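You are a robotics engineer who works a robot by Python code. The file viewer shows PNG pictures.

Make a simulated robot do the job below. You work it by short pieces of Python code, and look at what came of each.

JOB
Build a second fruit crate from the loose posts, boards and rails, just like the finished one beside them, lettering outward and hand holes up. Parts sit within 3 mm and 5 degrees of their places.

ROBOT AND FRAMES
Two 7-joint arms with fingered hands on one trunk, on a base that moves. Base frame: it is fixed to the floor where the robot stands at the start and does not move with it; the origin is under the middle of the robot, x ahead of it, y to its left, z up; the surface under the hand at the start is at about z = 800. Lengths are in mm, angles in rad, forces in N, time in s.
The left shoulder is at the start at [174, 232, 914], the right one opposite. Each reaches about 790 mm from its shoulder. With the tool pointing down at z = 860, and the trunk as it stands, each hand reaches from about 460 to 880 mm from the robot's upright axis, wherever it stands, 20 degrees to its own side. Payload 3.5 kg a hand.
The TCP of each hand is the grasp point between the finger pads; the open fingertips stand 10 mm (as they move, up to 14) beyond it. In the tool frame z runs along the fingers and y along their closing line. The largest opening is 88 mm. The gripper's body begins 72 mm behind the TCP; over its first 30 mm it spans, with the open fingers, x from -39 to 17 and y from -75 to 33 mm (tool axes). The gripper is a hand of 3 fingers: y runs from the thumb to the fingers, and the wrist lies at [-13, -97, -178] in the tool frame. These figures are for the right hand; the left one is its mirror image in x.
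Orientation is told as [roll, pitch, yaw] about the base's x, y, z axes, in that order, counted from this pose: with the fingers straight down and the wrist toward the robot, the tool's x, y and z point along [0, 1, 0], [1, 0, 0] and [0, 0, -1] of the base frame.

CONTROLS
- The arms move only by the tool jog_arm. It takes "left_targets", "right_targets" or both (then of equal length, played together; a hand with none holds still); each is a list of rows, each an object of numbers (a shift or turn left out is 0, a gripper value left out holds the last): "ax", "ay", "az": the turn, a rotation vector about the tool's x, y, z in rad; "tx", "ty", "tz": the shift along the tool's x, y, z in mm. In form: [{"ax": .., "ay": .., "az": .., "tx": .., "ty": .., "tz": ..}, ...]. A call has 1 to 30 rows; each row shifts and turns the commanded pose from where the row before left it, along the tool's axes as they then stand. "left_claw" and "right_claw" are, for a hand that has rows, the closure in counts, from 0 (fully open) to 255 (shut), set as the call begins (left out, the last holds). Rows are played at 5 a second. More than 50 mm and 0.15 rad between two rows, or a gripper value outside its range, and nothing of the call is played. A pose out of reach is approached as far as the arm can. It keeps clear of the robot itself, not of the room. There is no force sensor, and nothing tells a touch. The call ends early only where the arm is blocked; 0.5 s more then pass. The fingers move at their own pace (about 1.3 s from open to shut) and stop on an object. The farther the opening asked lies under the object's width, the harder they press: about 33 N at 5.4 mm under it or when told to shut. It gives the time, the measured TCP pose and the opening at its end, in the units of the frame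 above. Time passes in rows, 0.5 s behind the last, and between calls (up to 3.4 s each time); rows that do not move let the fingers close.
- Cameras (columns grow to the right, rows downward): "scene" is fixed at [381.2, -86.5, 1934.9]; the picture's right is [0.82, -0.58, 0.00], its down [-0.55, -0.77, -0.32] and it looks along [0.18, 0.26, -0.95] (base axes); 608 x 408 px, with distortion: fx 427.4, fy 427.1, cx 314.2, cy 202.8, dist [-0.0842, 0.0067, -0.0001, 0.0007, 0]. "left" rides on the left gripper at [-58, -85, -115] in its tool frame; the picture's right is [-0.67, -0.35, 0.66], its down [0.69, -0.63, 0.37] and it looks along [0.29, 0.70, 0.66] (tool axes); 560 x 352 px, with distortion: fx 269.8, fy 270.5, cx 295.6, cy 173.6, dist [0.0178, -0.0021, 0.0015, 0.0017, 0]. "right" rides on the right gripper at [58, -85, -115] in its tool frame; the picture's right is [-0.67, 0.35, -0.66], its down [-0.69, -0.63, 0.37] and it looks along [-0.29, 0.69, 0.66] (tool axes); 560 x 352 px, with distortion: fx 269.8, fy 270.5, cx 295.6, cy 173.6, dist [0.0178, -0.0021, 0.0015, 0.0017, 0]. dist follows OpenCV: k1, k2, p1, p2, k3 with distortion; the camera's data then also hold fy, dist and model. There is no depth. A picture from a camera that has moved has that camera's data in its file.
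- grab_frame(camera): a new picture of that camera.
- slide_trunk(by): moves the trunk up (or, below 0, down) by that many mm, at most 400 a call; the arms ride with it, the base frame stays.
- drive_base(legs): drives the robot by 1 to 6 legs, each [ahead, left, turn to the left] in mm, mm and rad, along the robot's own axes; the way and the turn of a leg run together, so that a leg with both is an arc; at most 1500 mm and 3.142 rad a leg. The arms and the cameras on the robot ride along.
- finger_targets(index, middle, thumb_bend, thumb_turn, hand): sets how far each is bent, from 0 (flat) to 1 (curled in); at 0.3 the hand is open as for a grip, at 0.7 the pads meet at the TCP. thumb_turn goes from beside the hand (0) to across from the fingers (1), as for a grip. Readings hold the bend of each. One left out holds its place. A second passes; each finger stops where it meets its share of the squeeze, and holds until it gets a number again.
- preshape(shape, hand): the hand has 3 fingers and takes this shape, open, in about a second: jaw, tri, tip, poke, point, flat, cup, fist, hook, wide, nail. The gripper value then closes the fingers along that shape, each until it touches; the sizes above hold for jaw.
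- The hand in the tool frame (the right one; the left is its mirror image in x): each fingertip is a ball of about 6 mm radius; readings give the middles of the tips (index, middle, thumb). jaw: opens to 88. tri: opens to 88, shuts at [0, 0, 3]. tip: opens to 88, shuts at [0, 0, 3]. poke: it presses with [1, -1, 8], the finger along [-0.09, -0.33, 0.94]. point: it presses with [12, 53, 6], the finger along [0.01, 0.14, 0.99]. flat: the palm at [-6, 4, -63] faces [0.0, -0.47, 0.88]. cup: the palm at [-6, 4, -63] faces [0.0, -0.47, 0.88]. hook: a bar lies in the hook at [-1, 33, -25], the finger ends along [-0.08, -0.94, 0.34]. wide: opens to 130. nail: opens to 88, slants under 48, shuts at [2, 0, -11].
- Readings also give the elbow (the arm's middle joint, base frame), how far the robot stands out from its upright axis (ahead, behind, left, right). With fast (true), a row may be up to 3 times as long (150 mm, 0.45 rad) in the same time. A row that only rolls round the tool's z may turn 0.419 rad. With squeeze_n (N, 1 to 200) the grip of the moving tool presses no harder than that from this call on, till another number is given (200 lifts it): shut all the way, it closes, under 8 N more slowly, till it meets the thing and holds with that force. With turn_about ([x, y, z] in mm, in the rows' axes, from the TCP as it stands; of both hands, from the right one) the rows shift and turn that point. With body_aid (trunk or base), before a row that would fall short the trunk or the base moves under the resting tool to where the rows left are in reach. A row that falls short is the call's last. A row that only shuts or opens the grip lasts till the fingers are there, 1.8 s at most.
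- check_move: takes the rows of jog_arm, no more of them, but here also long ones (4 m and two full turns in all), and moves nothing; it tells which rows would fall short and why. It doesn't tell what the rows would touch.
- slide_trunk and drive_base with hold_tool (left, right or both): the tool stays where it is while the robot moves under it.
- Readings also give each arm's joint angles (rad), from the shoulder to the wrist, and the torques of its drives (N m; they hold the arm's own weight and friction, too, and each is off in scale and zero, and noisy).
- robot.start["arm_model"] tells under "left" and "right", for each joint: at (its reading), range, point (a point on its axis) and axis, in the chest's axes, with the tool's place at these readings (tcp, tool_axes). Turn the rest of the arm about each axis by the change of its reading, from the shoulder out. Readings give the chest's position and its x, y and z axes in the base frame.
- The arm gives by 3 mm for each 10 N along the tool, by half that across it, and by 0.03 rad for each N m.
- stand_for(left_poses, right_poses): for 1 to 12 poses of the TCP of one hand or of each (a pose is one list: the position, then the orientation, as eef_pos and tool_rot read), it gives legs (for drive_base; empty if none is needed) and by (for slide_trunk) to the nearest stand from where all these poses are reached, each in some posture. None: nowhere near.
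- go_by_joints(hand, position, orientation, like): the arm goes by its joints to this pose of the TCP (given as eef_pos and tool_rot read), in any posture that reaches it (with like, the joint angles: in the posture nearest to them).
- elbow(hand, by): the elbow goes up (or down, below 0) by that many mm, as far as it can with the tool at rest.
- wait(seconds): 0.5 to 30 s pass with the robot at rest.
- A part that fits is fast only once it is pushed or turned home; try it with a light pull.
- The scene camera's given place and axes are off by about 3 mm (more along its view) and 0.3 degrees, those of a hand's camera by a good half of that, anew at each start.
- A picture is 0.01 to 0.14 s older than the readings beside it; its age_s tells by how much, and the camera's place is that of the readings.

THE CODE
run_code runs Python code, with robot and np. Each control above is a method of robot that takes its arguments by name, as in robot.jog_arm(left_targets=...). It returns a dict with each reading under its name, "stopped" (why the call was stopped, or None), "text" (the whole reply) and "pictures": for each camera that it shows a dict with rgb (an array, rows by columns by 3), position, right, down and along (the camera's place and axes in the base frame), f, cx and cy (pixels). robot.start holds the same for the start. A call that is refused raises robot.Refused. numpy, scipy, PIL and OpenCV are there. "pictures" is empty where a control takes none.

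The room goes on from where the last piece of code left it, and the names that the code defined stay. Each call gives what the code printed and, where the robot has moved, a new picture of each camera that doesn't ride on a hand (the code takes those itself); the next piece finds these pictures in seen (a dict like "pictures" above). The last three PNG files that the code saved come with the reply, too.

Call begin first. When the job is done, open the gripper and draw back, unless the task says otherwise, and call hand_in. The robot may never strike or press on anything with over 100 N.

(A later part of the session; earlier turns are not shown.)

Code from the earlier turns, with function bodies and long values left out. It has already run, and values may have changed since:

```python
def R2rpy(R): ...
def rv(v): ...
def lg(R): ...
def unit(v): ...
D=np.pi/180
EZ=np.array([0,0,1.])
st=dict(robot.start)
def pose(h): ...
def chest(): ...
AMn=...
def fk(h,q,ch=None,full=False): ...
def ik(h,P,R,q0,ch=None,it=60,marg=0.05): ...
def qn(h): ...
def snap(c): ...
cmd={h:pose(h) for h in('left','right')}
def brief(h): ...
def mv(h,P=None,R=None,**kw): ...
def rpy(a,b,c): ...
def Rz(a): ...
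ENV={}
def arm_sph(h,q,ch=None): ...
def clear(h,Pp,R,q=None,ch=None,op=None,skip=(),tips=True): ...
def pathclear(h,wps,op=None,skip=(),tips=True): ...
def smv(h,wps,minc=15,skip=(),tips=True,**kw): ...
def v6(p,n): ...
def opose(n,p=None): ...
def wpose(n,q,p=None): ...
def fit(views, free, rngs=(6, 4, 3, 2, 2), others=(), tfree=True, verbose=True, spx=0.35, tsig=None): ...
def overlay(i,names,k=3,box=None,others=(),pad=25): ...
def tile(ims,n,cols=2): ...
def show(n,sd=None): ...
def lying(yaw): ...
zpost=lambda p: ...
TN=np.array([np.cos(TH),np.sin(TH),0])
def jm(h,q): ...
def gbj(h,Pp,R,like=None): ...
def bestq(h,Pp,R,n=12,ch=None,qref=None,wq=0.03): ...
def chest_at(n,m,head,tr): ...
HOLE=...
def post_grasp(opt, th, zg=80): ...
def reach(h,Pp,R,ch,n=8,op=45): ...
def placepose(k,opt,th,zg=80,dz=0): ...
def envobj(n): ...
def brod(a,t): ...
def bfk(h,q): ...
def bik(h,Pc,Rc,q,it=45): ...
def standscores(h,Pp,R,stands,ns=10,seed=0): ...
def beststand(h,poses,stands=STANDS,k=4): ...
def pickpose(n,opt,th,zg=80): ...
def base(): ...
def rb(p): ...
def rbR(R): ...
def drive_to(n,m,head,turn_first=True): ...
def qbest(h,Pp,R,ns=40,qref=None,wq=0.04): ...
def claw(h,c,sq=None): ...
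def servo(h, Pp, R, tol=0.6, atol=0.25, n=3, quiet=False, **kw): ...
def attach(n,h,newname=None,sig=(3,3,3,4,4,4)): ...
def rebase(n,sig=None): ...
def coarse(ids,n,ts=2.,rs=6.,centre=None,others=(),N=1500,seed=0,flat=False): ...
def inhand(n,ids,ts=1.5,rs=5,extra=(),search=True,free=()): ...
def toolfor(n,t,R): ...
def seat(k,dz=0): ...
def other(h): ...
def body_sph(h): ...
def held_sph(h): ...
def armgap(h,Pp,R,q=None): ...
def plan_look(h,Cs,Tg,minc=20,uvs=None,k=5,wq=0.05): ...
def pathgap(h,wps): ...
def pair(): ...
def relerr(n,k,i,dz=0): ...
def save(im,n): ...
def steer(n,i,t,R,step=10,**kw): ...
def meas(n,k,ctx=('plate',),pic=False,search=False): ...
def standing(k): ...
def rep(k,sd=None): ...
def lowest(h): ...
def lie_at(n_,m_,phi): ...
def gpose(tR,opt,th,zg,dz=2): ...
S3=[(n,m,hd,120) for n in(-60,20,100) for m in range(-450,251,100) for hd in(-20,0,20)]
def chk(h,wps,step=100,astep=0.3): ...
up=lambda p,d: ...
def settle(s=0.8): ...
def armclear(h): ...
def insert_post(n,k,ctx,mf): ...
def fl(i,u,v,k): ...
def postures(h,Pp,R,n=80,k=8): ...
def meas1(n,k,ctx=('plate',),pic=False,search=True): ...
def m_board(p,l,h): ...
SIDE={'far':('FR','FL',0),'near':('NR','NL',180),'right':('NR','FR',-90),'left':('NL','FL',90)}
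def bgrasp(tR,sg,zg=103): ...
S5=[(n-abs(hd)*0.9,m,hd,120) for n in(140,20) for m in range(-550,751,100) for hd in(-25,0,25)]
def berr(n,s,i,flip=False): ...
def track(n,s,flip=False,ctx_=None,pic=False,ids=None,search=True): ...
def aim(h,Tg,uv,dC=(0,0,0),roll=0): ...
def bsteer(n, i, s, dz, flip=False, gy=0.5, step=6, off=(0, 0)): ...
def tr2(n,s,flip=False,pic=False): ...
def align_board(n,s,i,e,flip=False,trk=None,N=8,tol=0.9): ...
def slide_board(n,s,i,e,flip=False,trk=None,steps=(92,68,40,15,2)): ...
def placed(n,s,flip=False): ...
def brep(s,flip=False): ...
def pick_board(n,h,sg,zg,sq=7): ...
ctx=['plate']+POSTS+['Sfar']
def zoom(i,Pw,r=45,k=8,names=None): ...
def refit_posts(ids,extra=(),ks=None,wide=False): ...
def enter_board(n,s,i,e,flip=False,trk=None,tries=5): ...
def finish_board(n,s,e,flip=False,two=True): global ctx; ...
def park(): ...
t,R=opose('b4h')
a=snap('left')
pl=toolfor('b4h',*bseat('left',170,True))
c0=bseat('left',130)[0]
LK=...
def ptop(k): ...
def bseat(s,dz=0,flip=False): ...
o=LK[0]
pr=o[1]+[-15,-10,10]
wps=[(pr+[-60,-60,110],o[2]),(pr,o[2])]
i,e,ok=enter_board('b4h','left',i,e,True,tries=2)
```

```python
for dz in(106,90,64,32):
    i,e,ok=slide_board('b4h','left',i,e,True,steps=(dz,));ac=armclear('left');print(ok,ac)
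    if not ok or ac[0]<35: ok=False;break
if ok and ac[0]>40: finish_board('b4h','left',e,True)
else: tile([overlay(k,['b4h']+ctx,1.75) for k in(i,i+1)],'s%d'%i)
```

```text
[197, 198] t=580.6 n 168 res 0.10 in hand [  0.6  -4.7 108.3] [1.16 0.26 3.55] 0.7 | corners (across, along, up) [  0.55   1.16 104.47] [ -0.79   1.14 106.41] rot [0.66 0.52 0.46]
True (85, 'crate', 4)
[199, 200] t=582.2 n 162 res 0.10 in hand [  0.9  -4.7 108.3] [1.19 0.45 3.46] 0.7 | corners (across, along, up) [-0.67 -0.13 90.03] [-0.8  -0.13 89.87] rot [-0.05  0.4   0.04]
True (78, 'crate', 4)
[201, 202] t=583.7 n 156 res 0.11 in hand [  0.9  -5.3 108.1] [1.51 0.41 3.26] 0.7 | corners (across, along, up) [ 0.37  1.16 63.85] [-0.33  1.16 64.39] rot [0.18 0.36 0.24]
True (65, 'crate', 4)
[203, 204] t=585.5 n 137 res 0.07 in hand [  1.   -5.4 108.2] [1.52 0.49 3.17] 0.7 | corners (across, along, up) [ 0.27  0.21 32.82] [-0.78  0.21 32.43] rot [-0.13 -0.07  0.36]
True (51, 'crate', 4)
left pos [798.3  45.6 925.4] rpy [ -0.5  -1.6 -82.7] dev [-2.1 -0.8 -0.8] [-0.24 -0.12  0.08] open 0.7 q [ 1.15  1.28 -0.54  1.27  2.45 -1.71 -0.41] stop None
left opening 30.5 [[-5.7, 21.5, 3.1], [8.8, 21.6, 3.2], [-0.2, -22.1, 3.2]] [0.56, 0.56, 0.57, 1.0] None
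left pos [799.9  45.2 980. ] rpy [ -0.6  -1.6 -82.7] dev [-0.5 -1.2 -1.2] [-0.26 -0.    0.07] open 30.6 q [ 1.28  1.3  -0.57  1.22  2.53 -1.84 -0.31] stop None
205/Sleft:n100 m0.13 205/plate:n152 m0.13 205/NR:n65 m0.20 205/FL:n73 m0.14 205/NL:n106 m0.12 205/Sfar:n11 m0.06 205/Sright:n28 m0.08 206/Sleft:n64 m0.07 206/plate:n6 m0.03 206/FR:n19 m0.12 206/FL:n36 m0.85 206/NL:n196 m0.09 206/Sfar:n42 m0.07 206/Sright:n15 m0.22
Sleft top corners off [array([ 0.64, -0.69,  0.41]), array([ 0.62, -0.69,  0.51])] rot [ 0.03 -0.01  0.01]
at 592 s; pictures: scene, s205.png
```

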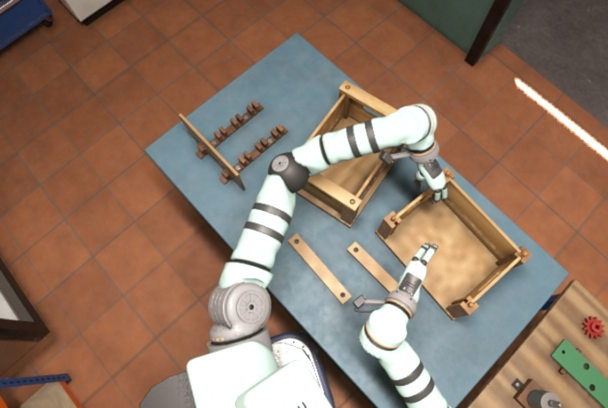

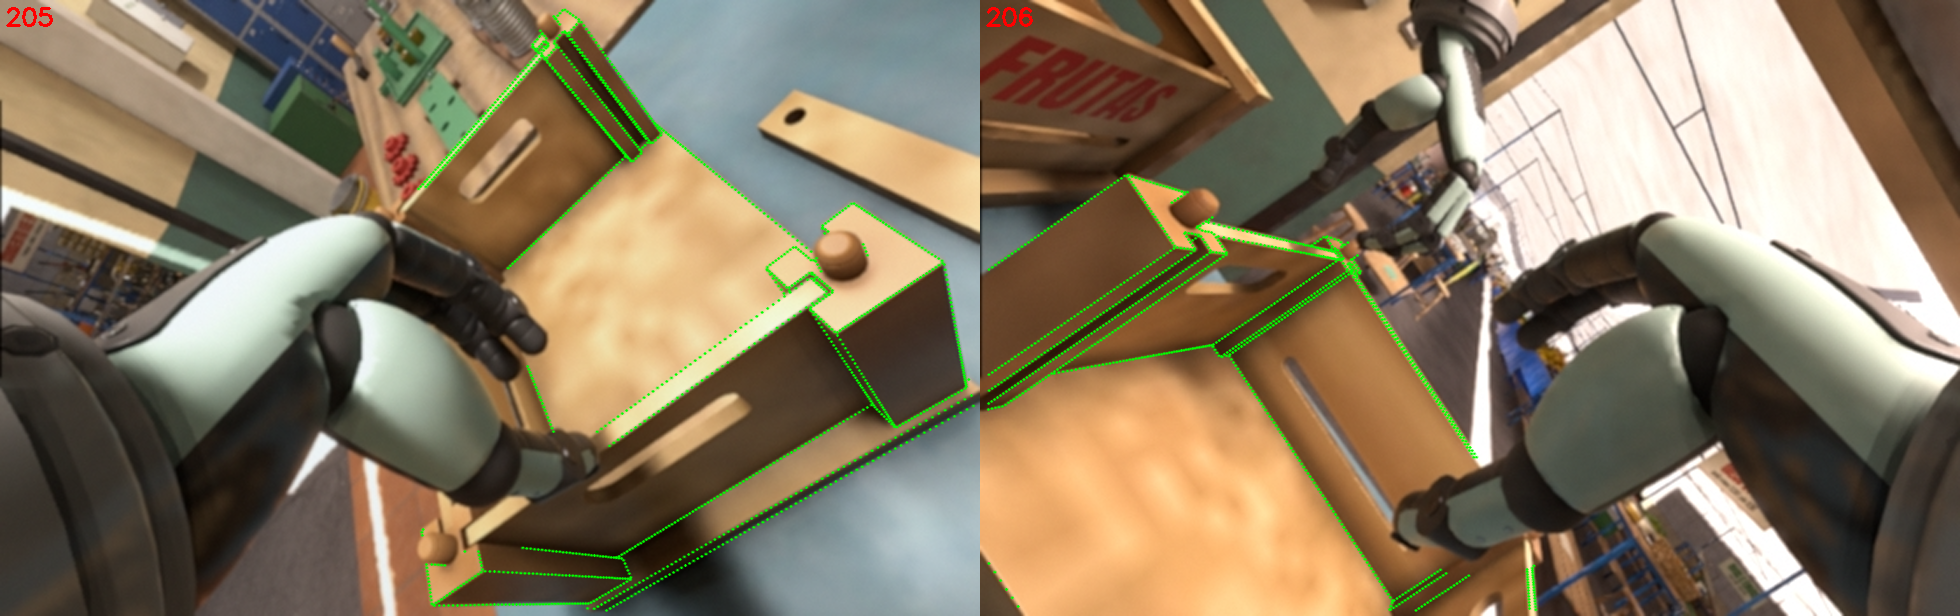

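```python
park()
print(opose('b1'))
print(ENV['rack'],ENV['crate'],ENV['stuff'])
```

```text
right pos [ 517.7 -524.5 1139.2] rpy [-0.1 10.1  3.4] dev [-0.2 -2.6 -0.8] [-0.12  0.13  0.13] open 66.8 q [ 1.68  1.37 -0.55  1.78  2.57 -2.34  1.39] stop None
left pos [ 763.1   18.  1118.3] rpy [  0.   -0.1 -16.7] dev [-0.7 -2.4 -1.7] [-0.02 -0.05  0.  ] open 30.6 q [ 1.74  1.51 -0.86  1.69  2.09 -1.85  1.21] stop None
1088 1077
(array([443.48, 488.  , 808.25]), array([[ 0.99, -0.14,  0.03],
       [ 0.14,  0.99, -0.  ],
       [-0.03,  0.  ,  1.  ]]))
(array([537., 500., 815.]), array([[ 0.99, -0.14,  0.  ],
       [ 0.14,  0.99,  0.  ],
       [ 0.  ,  0.  ,  1.  ]]), array([125.,  70.,  25.])) (array([743., 265., 880.]), array([[ 0.94, -0.35,  0.  ],
       [ 0.35,  0.94,  0.  ],
       [ 0.  ,  0.  ,  1.  ]]), array([156., 116.,  78.])) (array([ 918.12, -838.31,  885.  ]), array([[ 0.99, -0.14,  0.  ],
       [ 0.14,  0.99,  0.  ],
       [ 0.  ,  0.  ,  1.  ]]), array([170., 385.,  90.]))
at 599 s; pictures: scene
```

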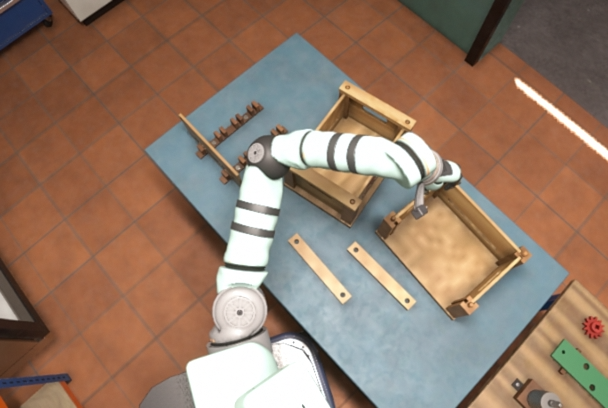

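```python
print(AMn['left']['rg'].round(2))
t,R=opose('b1');R=Rz(np.arctan2(R[1,0],R[0,0]))
pp=bgrasp((t,R),-1,101);print(pp[0],np.degrees(R2rpy(pp[1])))
print(len(S5),S5[:3],len(S3))
for h in ['left','right']:
    print(h,beststand(h,[pp,up(pp,165)],stands=S5,k=8))
```

```text
[[-1.15  2.97]
 [-0.4   2.57]
 [-2.57  2.57]
 [ 0.03  2.51]
 [-2.86  2.86]
 [-2.86  2.86]
 [-3.    3.  ]]
[443.48 488.   909.25] [   0.      0.   -172.16]
84 [(117.5, -550, -25, 120), (140.0, -550, 0, 120), (117.5, -550, 25, 120)] 72
left [(0.76, (117.5, 550, -25)), (0.67, (117.5, 650, -25)), (0.66, (140.0, 450, 0)), (0.63, (140.0, -150, 0)), (0.63, (140.0, 350, 0)), (0.54, (117.5, -150, -25)), (0.54, (140.0, -50, 0)), (0.54, (140.0, 550, 0))]
right [(0.69, (117.5, 250, 25)), (0.66, (140.0, 450, 0)), (0.63, (140.0, 350, 0)), (0.6, (117.5, 350, 25)), (0.56, (140.0, 550, 0)), (0.49, (-2.5, 350, 25)), (0.47, (117.5, 150, 25)), (0.42, (-2.5, 450, 25))]
at 599 s; pictures: none, as the robot has not moved
```

```python
def simpath(h,q,wps,ch,p,R):
    worst=9;qs=[q]
    for P1,R1 in wps:
        w=lg(R.T@R1);n=max(1,int(max(np.linalg.norm(P1-p)/20,np.linalg.norm(w)/0.08)))
        for t in np.linspace(0,1,n+1)[1:]:
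            q,ok=ik(h,p+(P1-p)*t,R@rv(w*t),q,ch,it=30,marg=0.15)
            if not ok: return -1,qs
            worst=min(worst,jm(h,q),q[3]-0.3)
        p,R=P1,R1;qs.append(q)
    return worst,qs
for h,s in [('left',(117.5,550,-25,120)),('left',(117.5,650,-25,120)),('left',(140,450,0,120)),('left',(140,550,0,120)),('left',(140,350,0,120)),('right',(117.5,250,25,120)),('right',(140,450,0,120)),('right',(140,350,0,120))]:
    ch=chest_at(*s);sc,q=standscores(h,*pp,[ch]*80,1);out=[]
    print(h,s)
    for i in np.argsort(-sc):
        if sc[i]>0.25 and all(np.abs(q[i]-o).max()>0.9 for o in out):
            out.append(q[i])
            res=[]
            for sg in(1,-1):
                Ph=pp[0]+EZ*170;wps=[(Ph,pp[1])]+[(Ph,Rz(sg*a*D)@pp[1]) for a in(60,120,180)]
                w,qs=simpath(h,q[i],wps,ch,*pp);res.append((sg,round(w,2),len(qs),qs[-1].round(1)))
            print('  ',round(sc[i],2),q[i].round(2),'elb',fk(h,q[i],ch,True)[2][3].round(0),res)
        if len(out)>=4:break
```

```text
left (117.5, 550, -25, 120)
   0.8 [ 1.63  0.79 -1.11  1.72 -1.58  1.93  1.11] elb [ 509.  772. 1056.] [(1, -1, 3, array([ 1.8,  1. , -0.8,  1.9, -1.5,  1.6,  2.4])), (-1, np.float64(0.15), 5, array([ 2.7,  0.9, -1.6,  2.1, -2. ,  1.9, -1.7]))]
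left (117.5, 650, -25, 120)
   0.93 [ 2.01  0.53 -1.58  1.29 -1.15  1.71  0.94] elb [ 476.  765. 1130.] [(1, -1, 3, array([ 2.3,  0.9, -1.5,  1.6, -1. ,  1.2,  2.3])), (-1, -1, 2, array([ 2.3,  0.5, -1.5,  1.1, -1.1,  2.1,  0.8]))]
   0.27 [ 2.42  0.36 -2.29  1.28 -2.59 -1.54 -1.71] elb [ 417.  711. 1220.] [(1, -1, 2, array([ 2.6,  0.4, -2.2,  1.1, -2.3, -2.1, -1.3])), (-1, -1, 2, array([ 2.6,  0.4, -2.2,  1.1, -2.3, -2.1, -1.3]))]
left (140, 450, 0, 120)
   0.93 [ 1.93  0.53 -1.4   1.59 -1.39  1.9   0.81] elb [ 442.  757. 1111.] [(1, -1, 3, array([ 2.1,  0.9, -1.2,  1.8, -1.2,  1.5,  2. ])), (-1, np.float64(0.15), 5, array([ 2.6,  0.8, -1.4,  2.1, -2. ,  1.8, -1.9]))]
left (140, 550, 0, 120)
   0.6 [ 2.18  0.19 -1.66  1.18 -1.06  1.81  0.66] elb [ 416.  740. 1150.] [(1, -1, 3, array([ 2.5,  0.6, -1.6,  1.5, -0.7,  1.2,  1.9])), (-1, -1, 2, array([ 2.5,  0.2, -1.6,  0.9, -1.1,  2.3,  0.4]))]
   0.49 [ 1.77  0.09 -1.02  1.18 -2.    2.33  0.69] elb [ 427.  747. 1036.] [(1, -1, 3, array([ 1.8,  0.2, -0.5,  1.5, -2.2,  2.2,  2. ])), (-1, -1, 2, array([ 2.2,  0.1, -1. ,  0.9, -1.9,  2.6,  0.5]))]
   0.29 [ 2.49  0.08 -2.14  1.18 -2.57 -1.7  -1.75] elb [ 376.  689. 1209.] [(1, -1, 3, array([ 2.8,  0.5, -2.1,  1.5, -2.6, -1.2, -1. ])), (-1, -1, 2, array([ 2.6,  0.2, -2. ,  0.9, -2.2, -2.3, -1.3]))]
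left (140, 350, 0, 120)
   0.67 [ 1.66  0.78 -1.14  1.84 -1.68  2.17  0.73] elb [ 429.  752. 1060.] [(1, -1, 4, array([ 1.5,  0.7, -0.2,  2.2, -2.5,  2.4,  2.9])), (-1, np.float64(0.15), 5, array([ 2.6,  1.1, -1.4,  2.3, -2. ,  1.8, -2. ]))]
right (117.5, 250, 25, 120)
   0.94 [ 2.    0.73 -1.6   1.57 -1.12  1.61  1.02] elb [ 570.  234. 1142.] [(1, np.float64(0.15), 5, array([ 2.7,  0.8, -1.7,  1.9, -1.9,  1.8, -1.7])), (-1, -1, 3, array([ 2.4,  1.1, -1.6,  1.8, -1. ,  1.2,  2.3]))]
right (140, 450, 0, 120)
   0.76 [ 1.88  0.71 -1.39  1.75 -1.42  1.91  0.79] elb [ 511.  229. 1110.] [(1, np.float64(0.15), 5, array([ 2.6,  1. , -1.4,  2.2, -2. ,  1.8, -1.9])), (-1, -1, 3, array([ 2.1,  1.1, -1.2,  1.9, -1.1,  1.5,  2. ]))]
right (140, 350, 0, 120)
   0.79 [ 1.96  0.39 -1.4   1.44 -1.39  1.9   0.81] elb [ 516.  228. 1109.] [(1, np.float64(0.15), 5, array([ 2.7,  0.6, -1.5,  1.9, -1.9,  1.7, -1.8])), (-1, -1, 3, array([ 2.1,  0.7, -1.2,  1.7, -1.2,  1.5,  2.1]))]
at 599 s; pictures: none, as the robot has not moved
```

```python
drive_to(55,-152,-25)
drive_to(55,450,0)
drive_to(132,450,0)
print(lowest('left'),lowest('right'),armclear('left'),armclear('right'))
Ph=pp[0]+EZ*210
qs=postures('left',Ph,pp[1])
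```

```text
base n,m,head 56.7 -152.1 -24.8 chest [118.6, -154.7, 1065.1] out [614.0, 252.0, 550.0, 542.0]
base n,m,head 48.7 453.5 -0.2 chest [33.6, 460.6, 1064.6] out [615.0, 252.0, 550.0, 542.0]
base n,m,head 135.3 451.2 0.0 chest [116.5, 470.1, 1064.9] out [615.0, 256.0, 550.0, 541.0]
1088 1077 (291, 'table', 0) (240, 'crate', 4)
0.52 [ 2.41  0.58 -1.52  1.29 -1.18  2.34  0.45] elbow [ 385.  727. 1259.] dist 10.9
0.4 [ 2.57  0.56 -1.79  1.29 -2.47 -2.27 -1.17] elbow [ 360.  712. 1291.] dist 10.5
at 610 s; pictures: scene
```

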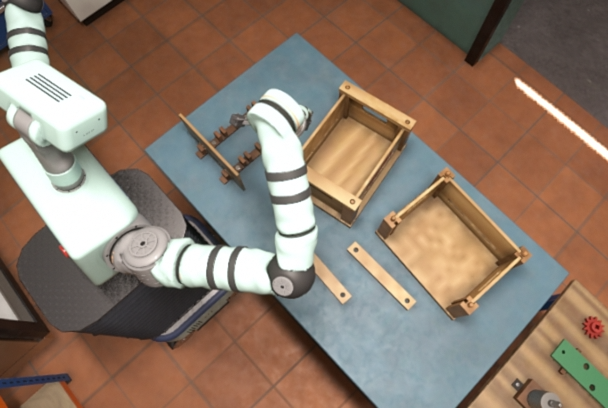

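```python
smv('right',[(rb([470,-430,1140]),rbR(rpy(0,10,0)))],step=40,astep=0.14,minc=10)
Ph=pp[0]+EZ*190
sc,q=qbest('left',Ph,pp[1],qref=np.array([2.3,.55,-1.5,1.3,-1.2,2.2,.5]),wq=0.2);print(sc,q,armgap('left',Ph,pp[1],q))
# joint-line check
q0=qn('left');
for s in np.linspace(0,1,9):
    qq=q0+(q-q0)*s;p,R=fk('left',qq,None,True)[:2];print(p.round(0),clear('left',p,R,qq)[:2],round(armgap('left',p,R,qq)))
```

```text
right pos [ 594.2  108.5 1141.1] rpy [-0.1  9.7  8.1] dev [-2.3  1.3  1.1] [-0.02 -0.27 -0.05] open 66.8 q [ 1.42  1.71 -0.42  1.61  2.49 -2.26  1.19] stop None
0.5901895601380711 [ 2.36  0.58 -1.5   1.34 -1.18  2.27  0.51] 255.37470769067954
[ 574.  866. 1121.] (np.float64(290.7), 'table') 524
[ 663.  810. 1173.] (np.float64(287.7), 'table') 519
[ 715.  734. 1248.] (np.float64(285.8), 'table') 508
[ 711.  633. 1312.] (np.float64(279.0), 'b1') 456
[ 657.  524. 1330.] (np.float64(272.8), 'b1') 353
[ 578.  441. 1287.] (np.float64(266.7), 'b1') 245
[ 507.  413. 1205.] (np.float64(255.8), 'crate') 220
[ 465.  440. 1130.] (np.float64(190.8), 'b1') 277
[ 443.  488. 1099.] (np.float64(160.5), 'b1') 255
at 612 s; pictures: scene
```

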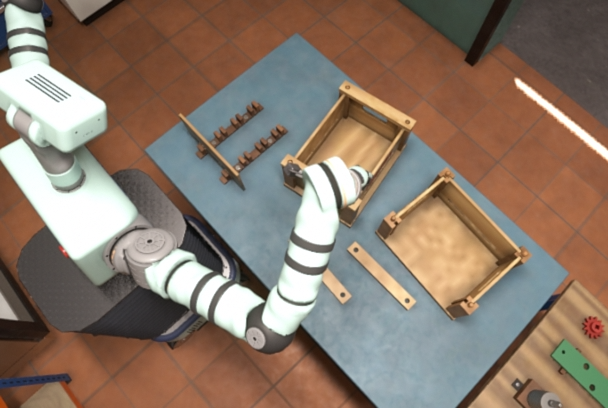

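```python
gbj('left',Ph,pp[1],like=q);settle(.6)
wps=[(Ph+TN*25*k,Rz(-45*k*D)@pp[1]) for k in(1,2,3,4)]
print(chk('left',wps,step=40,astep=0.14))
a=snap('left');save(overlay(a['id'],['b1'],2),'l%d'%a['id'])
```

```text
left pos [ 443.8  488.  1098.5] rpy [   0.1   -0.1 -172.2] dev [ 0.3 -0.  -0.7] [-0.12  0.04 -0.07] open 30.6 q [ 2.36  0.59 -1.47  1.36 -1.18  2.27  0.54] stop None
every row is in reach (24 rows)
at 617 s; pictures: scene, l207.png
```

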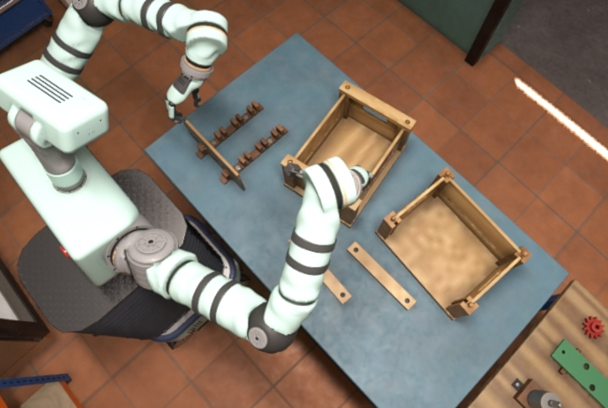

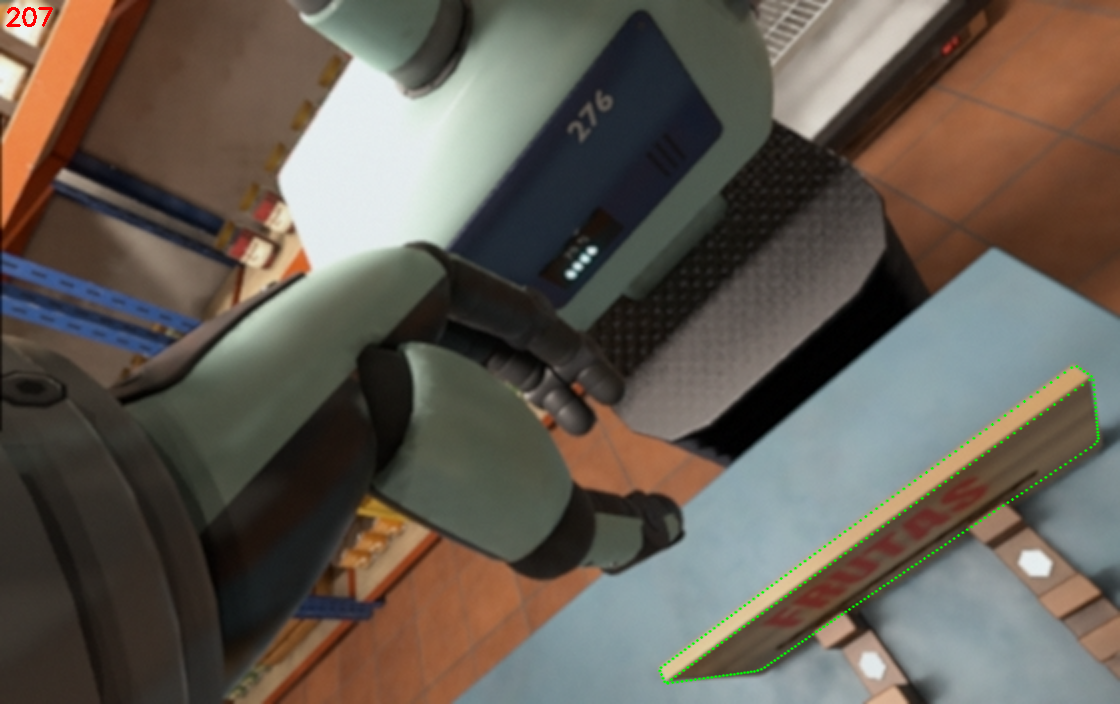

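```python
i0=a['id']
smv('left',[up(pp,65)],step=25,minc=10,skip=('b1',));settle(.6)
a=snap('left');i1=a['id']
rebase('b1',(3,3,1,2,2,2))
sd=fit([(i0,['b1']),(i1,['b1'])],['b1'],rngs=(5,3,2,2));show('b1',sd)
tile([overlay(k,['b1'],1.75) for k in(i0,i1)],'s%d'%i1,2)
print(armclear('left'),st['left_opening'])
```

```text
left pos [442.6 488.9 974.5] rpy [   0.1   -0.1 -172.2] dev [-0.9  0.9  0.3] [-0.12  0.04 -0.07] open 30.6 q [ 2.13  0.58 -1.5   1.57 -1.19  1.91  0.73] stop None
207/b1:n169 m0.19 208/b1:n201 m0.13
b1 t [446.04 487.89 808.04] x [0.99, 0.138, -0.0] z [0.0, 0.001, 1.0] yaw 7.93 d [ 2.56 -0.12 -0.21 -0.03 -1.9   0.09] sd [0.4  0.4  0.36 0.11 0.09 0.07]
(185, 'b1', 12) 30.6
at 620 s; pictures: scene, s208.png
```

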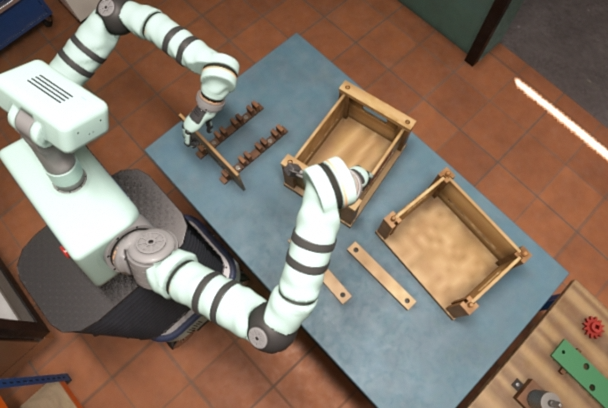

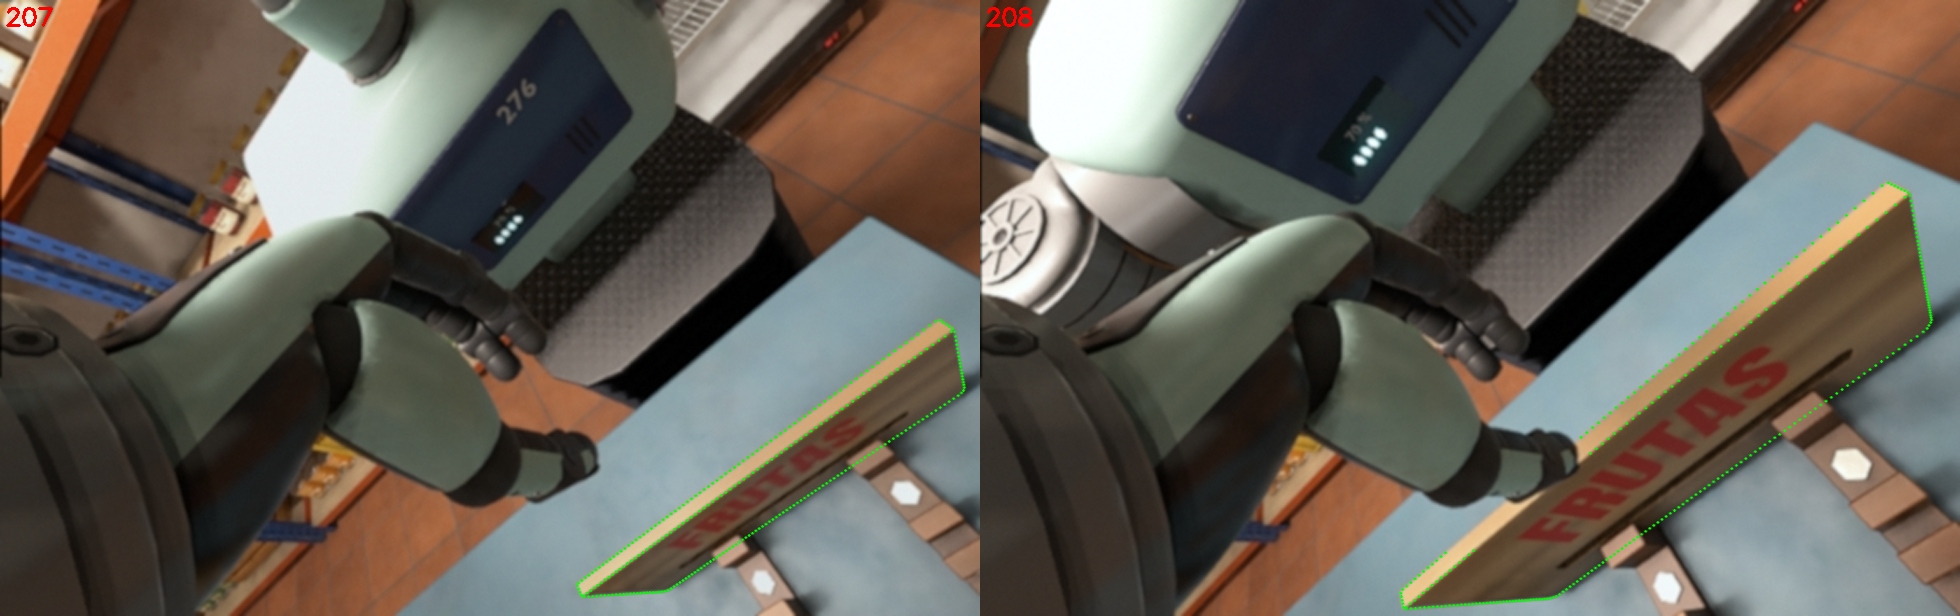

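```python
pick_board('b1','left',-1,101,sq=7)
```

```text
servo err [-0.4 -0.4 -0.3] [0.14 0.25 0.3 ]
at grip [-0.28 -0.44  0.86]
left opening 2.6 [[-5.0, 8.2, 4.1], [8.5, 7.9, 2.5], [0.5, -8.4, 2.1]] [0.68, 0.68, 0.69, 1.0] None
2.5 [[-5.5, 6.9, 2.7], [8.5, 7.9, 2.5], [0.5, -8.4, 2.1]]
209/b1h:n248 m0.06
b1h t [  0.09  -0.56 101.98] x [-0.028, -1.0, -0.01] z [-0.007, 0.01, -1.0] yaw -91.63 d [-0.16  0.    0.5   0.22  0.38 -0.19] sd [0.09 0.07 0.15 0.07 0.09 0.06]
2.1 [[-5.4, 7.8, 2.3], [9.7, 7.9, 2.7], [0.5, -8.4, 2.1]]
at 631 s; pictures: scene, l209.png
```

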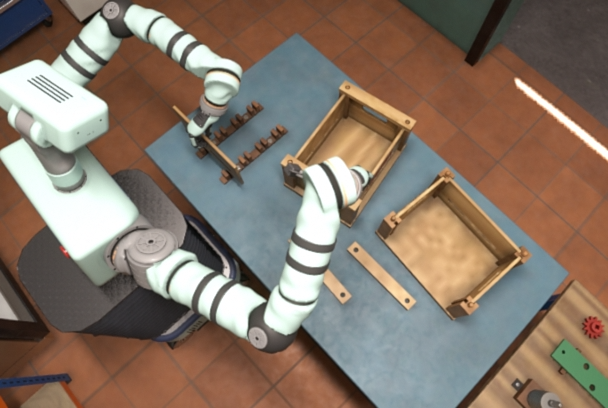

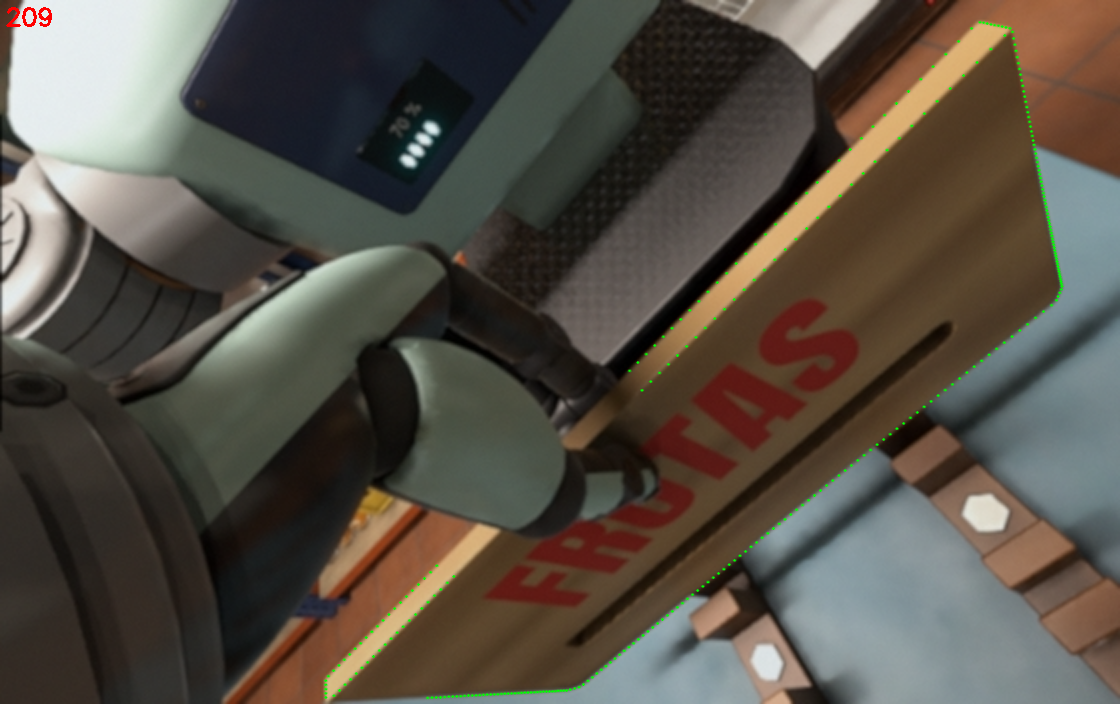

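```python
p,R=cmd['left'];Ph=np.r_[p[:2],1110.];R0_=R.copy()
mv('left',Ph,step=14);settle(.4)
wps=[(Ph+TN*28*k,Rz(-45*k*D)@R0_) for k in(1,2,3,4)]
print(chk('left',wps,step=40,astep=0.14))
def heldgap(h):
    S=held_sph(h);O=np.r_[arm_sph(h,qn(h)),body_sph(other(h))]
    cp,cR=chest()
    return round((np.linalg.norm(S[:,None,:3]-O[None,:,:3],axis=2)-S[:,None,3]-O[None,:,3]).min()),round(((S[:,:3]-cp)@cR)[:,0].min())
for w in wps[:2]:
    mv('left',*w,step=20,astep=0.08);print(armclear('left'),heldgap('left'),st['left_opening'])
```

```text
left pos [ 445.6  488.2 1110.2] rpy [   0.2    0.2 -172.2] dev [-0.5  0.3  0.2] [ 0.1  -0.28 -0.11] open 2.0 q [ 2.37  0.58 -1.46  1.32 -1.22  2.32  0.51] stop None
every row is in reach (24 rows)
left pos [ 473.2  490.6 1111.4] rpy [  0.5  -0.3 143. ] dev [-0.6 -1.2  1.4] [-0.08  0.28  0.08] open 2.6 q [ 2.83  0.23 -2.28  1.07 -1.44  2.87 -1.25] stop None
(293, 'crate', 12) (109, 254) 2.6
left pos [ 500.4  495.  1109.7] rpy [ 0.3 -0.2 98.1] dev [-1.1 -0.8 -0.3] [0.1  0.13 0.21] open 2.5 q [ 2.83  0.27 -2.09  1.2  -1.63  2.5  -1.56] stop None
(289, 'crate', 12) (112, 250) 2.5
at 639 s; pictures: scene
```

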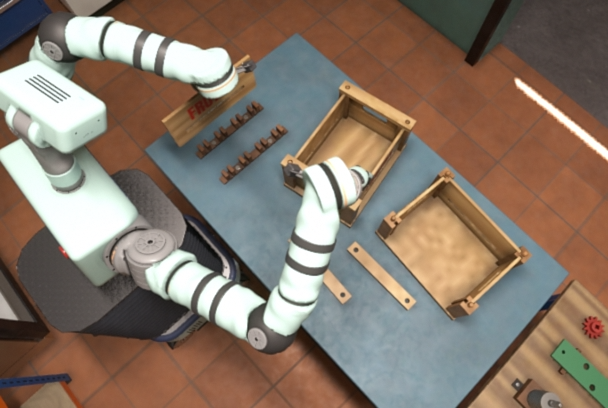

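```python
for w in wps[2:]:
    mv('left',*w,step=20,astep=0.08);print(armclear('left'),heldgap('left'),st['left_opening'])
settle(.5);a=snap('left');rebase('b1h',(2,2,2,3,3,3));inhand('b1h',[a['id']],rs=2,ts=1);save(overlay(a['id'],['b1h'],2),'l%d'%a['id'])
print(wpose('b1h',a));print(bseat('near'))
P1,R1=toolfor('b1h',*bseat('near',170));P0,R0=toolfor('b1h',*bseat('near',0));print(P1,np.degrees(R2rpy(R1)))
for s in [(-2,-150,-25,120),(-2,-250,-25,120),(60,-200,-25,120),(117,-350,25,120),(20,-250,0,120),(60,-250,0,120),(20,-150,0,120),(0,-150,-15,120),(40,-150,-15,120)]:
    ch=chest_at(*s);sc,q=standscores('left',P1,R1,[ch]*40,1);m=q[:,5]>0;sc0,q0=standscores('left',P0,R0,[ch]*40,1);m0=q0[:,5]>0
    print(s,sc[m].max().round(2),q[m][sc[m].argmax()].round(2),sc0[m0].max().round(2),q0[m0][sc0[m0].argmax()].round(2))
```

```text
left pos [ 530.1  499.4 1109.8] rpy [ 0.1 -0.3 53.2] dev [ 0.8 -0.4 -0.2] [ 0.11 -0.23  0.29] open 2.6 q [ 2.79  0.49 -1.86  1.5  -1.78  2.03 -1.74] stop None
(308, 'crate', 12) (123, 307) 2.6
left pos [ 556.8  503.4 1111. ] rpy [0.2 0.1 8. ] dev [-0.2 -0.4  1. ] [-0.09  0.22  0.03] open 2.1 q [ 2.64  0.75 -1.71  1.71 -1.84  1.56 -2.13] stop None
(320, 'table', 0) (123, 411) 2.1
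210/b1h:n225 m0.07
b1h t [  0.37  -1.61 102.33] x [-0.042, -0.999, -0.016] z [-0.013, 0.016, -1.0] yaw -92.43 d [-0.06  0.19 -0.21 -0.15  0.19 -0.1 ] sd [0.1  0.09 0.17 0.07 0.1  0.07]
(array([ 554.88,  503.49, 1008.48]), array([[-0.98,  0.18,  0.02],
       [-0.18, -0.98, -0.01],
       [ 0.02, -0.02,  1.  ]]))
(array([714.32, -90.42, 817.86]), array([[-1.  ,  0.06,  0.  ],
       [-0.06, -1.  ,  0.  ],
       [ 0.  , -0.  ,  1.  ]]))
[ 714.26  -89.5  1090.2 ] [-0.72 -0.93  1.03]
(-2, -150, -25, 120) 0.46 [ 2.35  1.18 -1.81  1.41 -2.    1.48 -2.54] 0.67 [ 2.08  1.18 -1.88  1.63 -2.2   1.17 -2.1 ]
(-2, -250, -25, 120) 0.37 [ 2.34 -0.03  1.78  1.57  1.2   1.6   1.9 ] 0.65 [ 2.05  1.48 -1.88  1.78 -2.21  1.11 -2.22]
(60, -200, -25, 120) 0.5 [ 2.33  1.43 -1.66  1.78 -2.15  1.66 -2.5 ] 0.52 [ 2.14  1.41 -1.92  1.99 -2.33  1.26 -1.99]
(117, -350, 25, 120) 0.25 [ 1.8  -0.15  0.12  1.13  2.38  2.39  2.34] 0.61 [ 2.26  0.48 -1.89  1.39 -1.75  0.78 -2.4 ]
(20, -250, 0, 120) 0.48 [1.76 0.07 0.22 1.09 2.21 2.36 2.4 ] 0.7 [ 2.13  0.74 -1.87  1.35 -1.94  0.97 -2.31]
(60, -250, 0, 120) 0.39 [ 2.36  0.85 -1.7   1.35 -1.84  1.35 -2.61] 0.7 [ 2.16  0.82 -1.87  1.57 -2.06  1.02 -2.15]
(20, -150, 0, 120) 0.3 [ 1.95 -0.1   0.35  0.76  2.19  2.06  2.69] 0.69 [ 2.16  0.44 -1.87  1.09 -1.86  1.03 -2.31]
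(0, -150, -15, 120) 0.41 [1.72 0.11 0.33 1.16 1.92 2.45 2.35] 0.7 [ 2.1   0.88 -1.87  1.41 -2.08  1.11 -2.16]
(40, -150, -15, 120) 0.51 [ 2.35  0.96 -1.71  1.39 -1.99  1.49 -2.49] 0.69 [ 2.14  0.93 -1.87  1.61 -2.17  1.17 -2.03]
at 645 s; pictures: scene, l210.png
```

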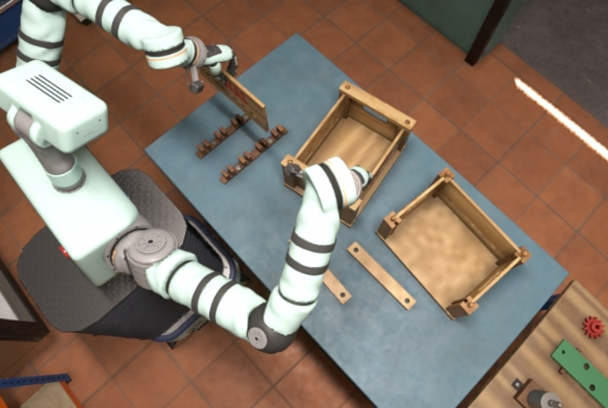

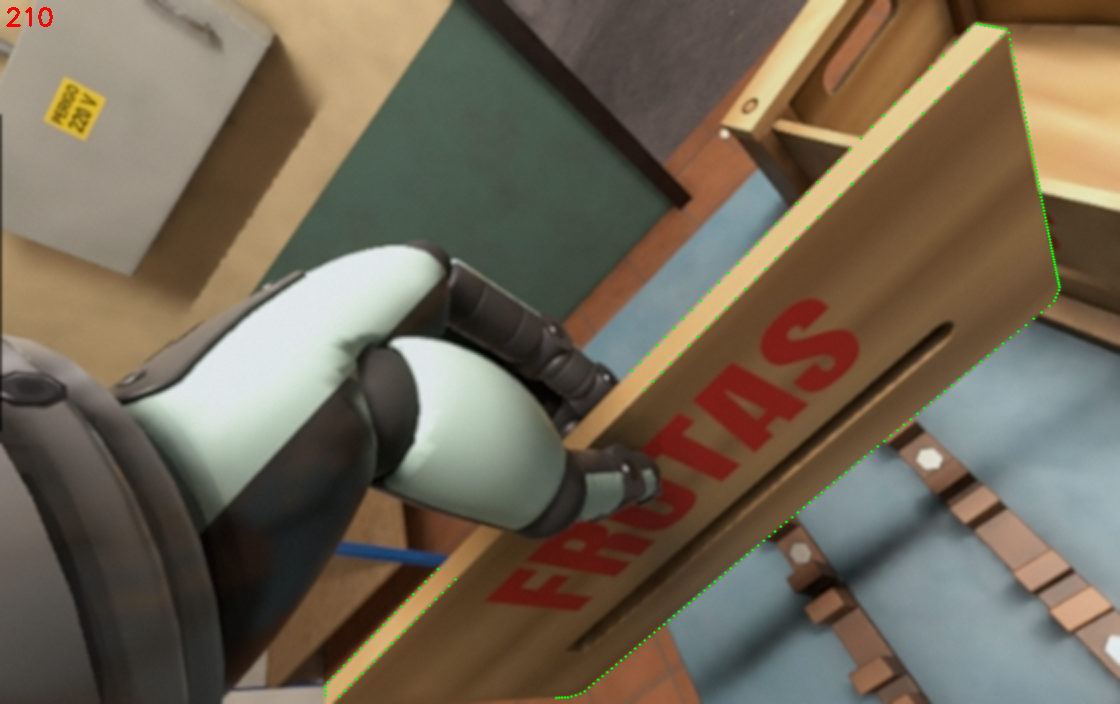

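```python
print(lowest('left'),lowest('right'),st['stands out'])
drive_to(50,451,0)
drive_to(45,-160,0)
drive_to(45,-160,-15)
a=snap('left');rebase('b1h',(2,2,2,3,3,3));inhand('b1h',[a['id']],rs=2,ts=1)
P1,R1=toolfor('b1h',*bseat('near',175));print(P1,chk('left',[(P1,R1)],step=30),pathclear('left',[(P1,R1)]),pathgap('left',[(P1,R1)]))
```

```text
995 1078 [536.0, 256.0, 313.0, 574.0]
base n,m,head 49.6 449.7 0.1 chest [32.7, 457.0, 1064.9] out [536.0, 252.0, 313.0, 574.0]
base n,m,head 48.8 -176.7 0.4 chest [118.9, -162.3, 1064.6] out [536.0, 253.0, 313.0, 574.0]
base n,m,head 42.3 -158.1 -15.4 chest [112.3, -159.7, 1066.0] out [536.0, 237.0, 313.0, 574.0]
211/b1h:n252 m0.07
b1h t [  0.55  -1.53 102.39] x [-0.01, -1.0, -0.02] z [-0.012, 0.02, -1.0] yaw -90.55 d [ 0.48 -0.36 -0.98 -0.19 -0.19  0.19] sd [0.08 0.07 0.14 0.06 0.09 0.06]
[ 713.74  -89.73 1095.26] every row is in reach (8 rows) (np.float64(157.1), 'NR', 0) 253
at 655 s; pictures: scene
```

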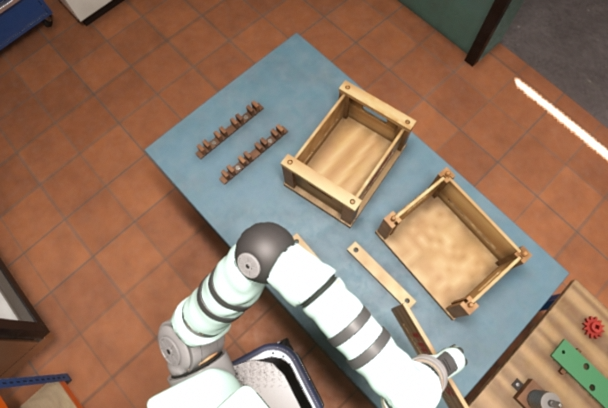

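```python
smv('left',[(P1,R1)],step=20,astep=0.08);settle(.5);print(armclear('left'),heldgap('left'))
Tg=np.array([718,-170,930.])
Cs=[[x,y,z] for x in(620,660,700) for y in(-370,-410) for z in(1020,1070)]
out=plan_look('right',Cs,Tg,minc=25,uvs=[(190,130),(150,160),(280,70)],k=8)
a=snap('left');save(overlay(a['id'],['b1h']+ctx,2),'l%d'%a['id'])
```

```text
left pos [ 712.4  -87.8 1096.7] rpy [-0.5 -1.1  2.9] dev [-1.3  1.9  1.4] [ 0.19  0.08 -0.05] open 1.6 q [ 2.45  1.   -1.86  1.47 -1.91  1.42 -2.41] stop None
(291, 'crate', 10) (124, 538)
0.5 [ 642. -328.  941.] [67. 36. -6.] [ 1.09  0.93 -0.53  1.6   2.01 -1.26  1.73] [ 620. -410. 1070.] (150, 160) (np.float64(58.7), 'stuff') 127
0.5 [ 614. -303.  959.] [83. 50.  3.] [ 1.07  0.94 -0.54  1.66  2.19 -1.26  1.93] [ 620. -410. 1070.] (190, 130) (np.float64(80.9), 'NR') 113
0.5 [ 614. -303.  959.] [83. 50.  3.] [ 1.05  0.91 -0.49  1.65  2.17 -1.3   1.96] [ 620. -410. 1070.] (190, 130) (np.float64(80.9), 'NR') 113
0.49 [ 633. -284.  942.] [69. 37. -1.] [ 1.22  0.96 -0.75  1.61  2.09 -1.12  1.67] [ 620. -370. 1070.] (190, 130) (np.float64(51.0), 'NR') 95
0.49 [ 633. -284.  942.] [69. 37. -1.] [ 1.13  0.85 -0.56  1.6   2.01 -1.29  1.75] [ 620. -370. 1070.] (190, 130) (np.float64(51.0), 'NR') 95
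0.49 [ 619. -295.  976.] [ 68.  85. -26.] [ 1.35  1.06 -0.86  1.61  2.45 -1.3   2.54] [ 660. -410. 1070.] (150, 160) (np.float64(90.7), 'NR') 109
0.49 [ 621. -283.  991.] [128.  79.  36.] [ 1.19  0.93 -0.61  1.59  2.4  -1.35  2.5 ] [ 660. -410. 1070.] (190, 130) (np.float64(78.1), 'NR') 97
0.49 [ 631. -308.  957.] [ 74.  67. -10.] [ 1.15  0.84 -0.48  1.53  2.22 -1.59  2.34] [ 660. -410. 1070.] (150, 160) (np.float64(70.2), 'stuff') 117
at 658 s; pictures: scene, l212.png
```

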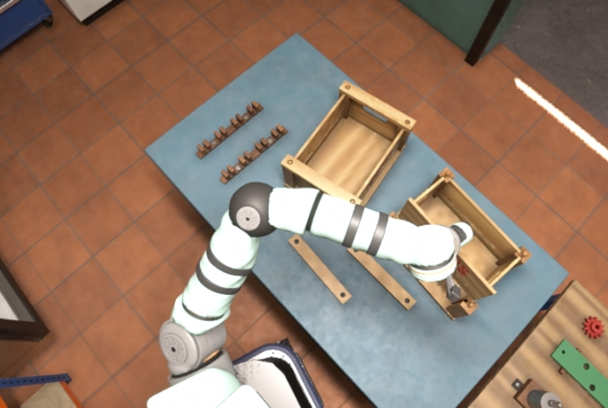

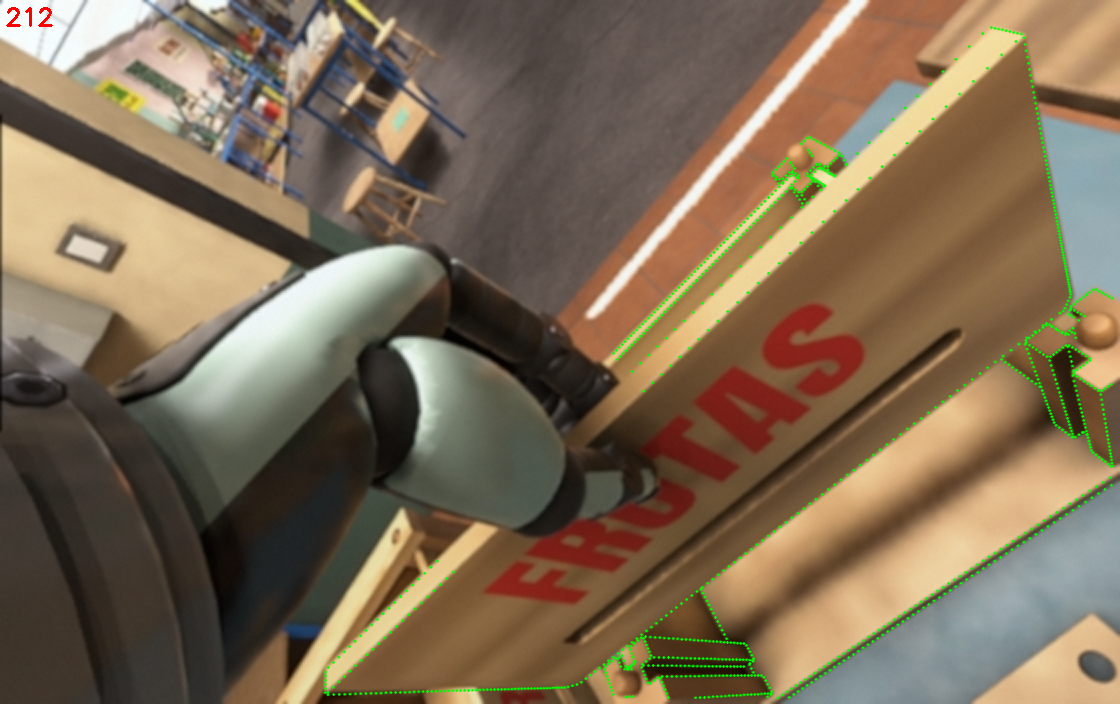

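```python
o=out[5];wps=[(o[1]+np.array([-20,-60,110.]),o[2]),(o[1],o[2])]
print(chk('right',wps,step=40,astep=0.14),pathclear('right',wps),pathgap('right',wps))
smv('right',wps,step=35,astep=0.13,minc=25);settle(.7);print(armclear('right'))
ids=list(pair());rebase('b1h',(2,2,2,2,2,2));refit_posts(ids,extra=['b1h'])
i,e=tr2('b1h','near',pic=True)
```

```text
right hand would fall short: row 8 (row 8: joint 5 at its end (1 is at the shoulder); short by 18.0 mm and 0.105 rad; another posture of the arm reaches the last pose; with body_aid the robot looks for a place from which the rows are in reach) (18 rows) (np.float64(90.7), 'NR', 0) 109
Traceback (most recent call last):
  File "code124", line 3, in <module>
    smv('right',wps,step=35,astep=0.13,minc=25);settle(.7);print(armclear('right'))
    ~~~^^^^^^^^^^^^^^^^^^^^^^^^^^^^^^^^^^^^^^^^
  File "code9", line 56, in smv
    return mvs(h,wps,**kw)
  File "code6", line 26, in mvs
    raise RuntimeError('NOT MOVED: '+t)
RuntimeError: NOT MOVED: right hand would fall short: row 8, 9 (row 8: joint 5 at its end (1 is at the shoulder); short by 8.0 mm and 0.052 rad; another posture of the arm reaches the last pose; with body_aid the robot looks for a place from which the rows are in reach)
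at 658 s; pictures: scene
```

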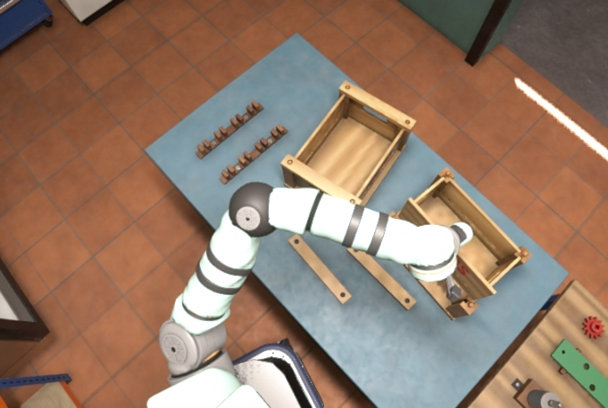

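```python
brief('right')
for k in(0,1,3,7,5):
    o=out[k]
    for name,wps in(('a',[(o[1]+np.array([-20,-60,110.]),o[2]),(o[1],o[2])]),('b',[(np.array([590,-420,1090.]),rpy(35,10,-7)),(o[1]+np.array([-10,-30,60.]),out[0][2]),(o[1],o[2])])):
        print(k,name,chk('right',wps,step=40,astep=0.14)[:110],pathclear('right',wps),pathgap('right',wps))
```

```text
right pos [ 479.  -634.4 1140.7] rpy [-0.2  9.9 -7.2] dev [0.2 0.1 0.1] [-0.11  0.01  0.02] open 66.8 q [ 1.41  1.7  -0.4   1.61  2.49 -2.28  1.2 ] stop None
0 a every row is in reach (13 rows) (np.float64(53.6), 'stuff', 10) 127
0 b every row is in reach (15 rows) (np.float64(54.2), 'stuff', 10) 126
1 a every row is in reach (15 rows) (np.float64(80.9), 'NR', 0) 113
1 b every row is in reach (16 rows) (np.float64(80.9), 'NR', 0) 112
3 a every row is in reach (13 rows) (np.float64(51.0), 'NR', 0) 93
3 b every row is in reach (15 rows) (np.float64(51.0), 'NR', 0) 93
7 a every row is in reach (16 rows) (np.float64(70.2), 'stuff', 12) 117
7 b every row is in reach (18 rows) (np.float64(70.2), 'stuff', 12) 116
5 a right hand would fall short: row 8 (row 8: joint 5 at its end (1 is at the shoulder); short by 18.0 mm and 0.1 (np.float64(90.7), 'NR', 0) 109
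5 b every row is in reach (20 rows) (np.float64(90.7), 'NR', 0) 109
at 658 s; pictures: scene
```

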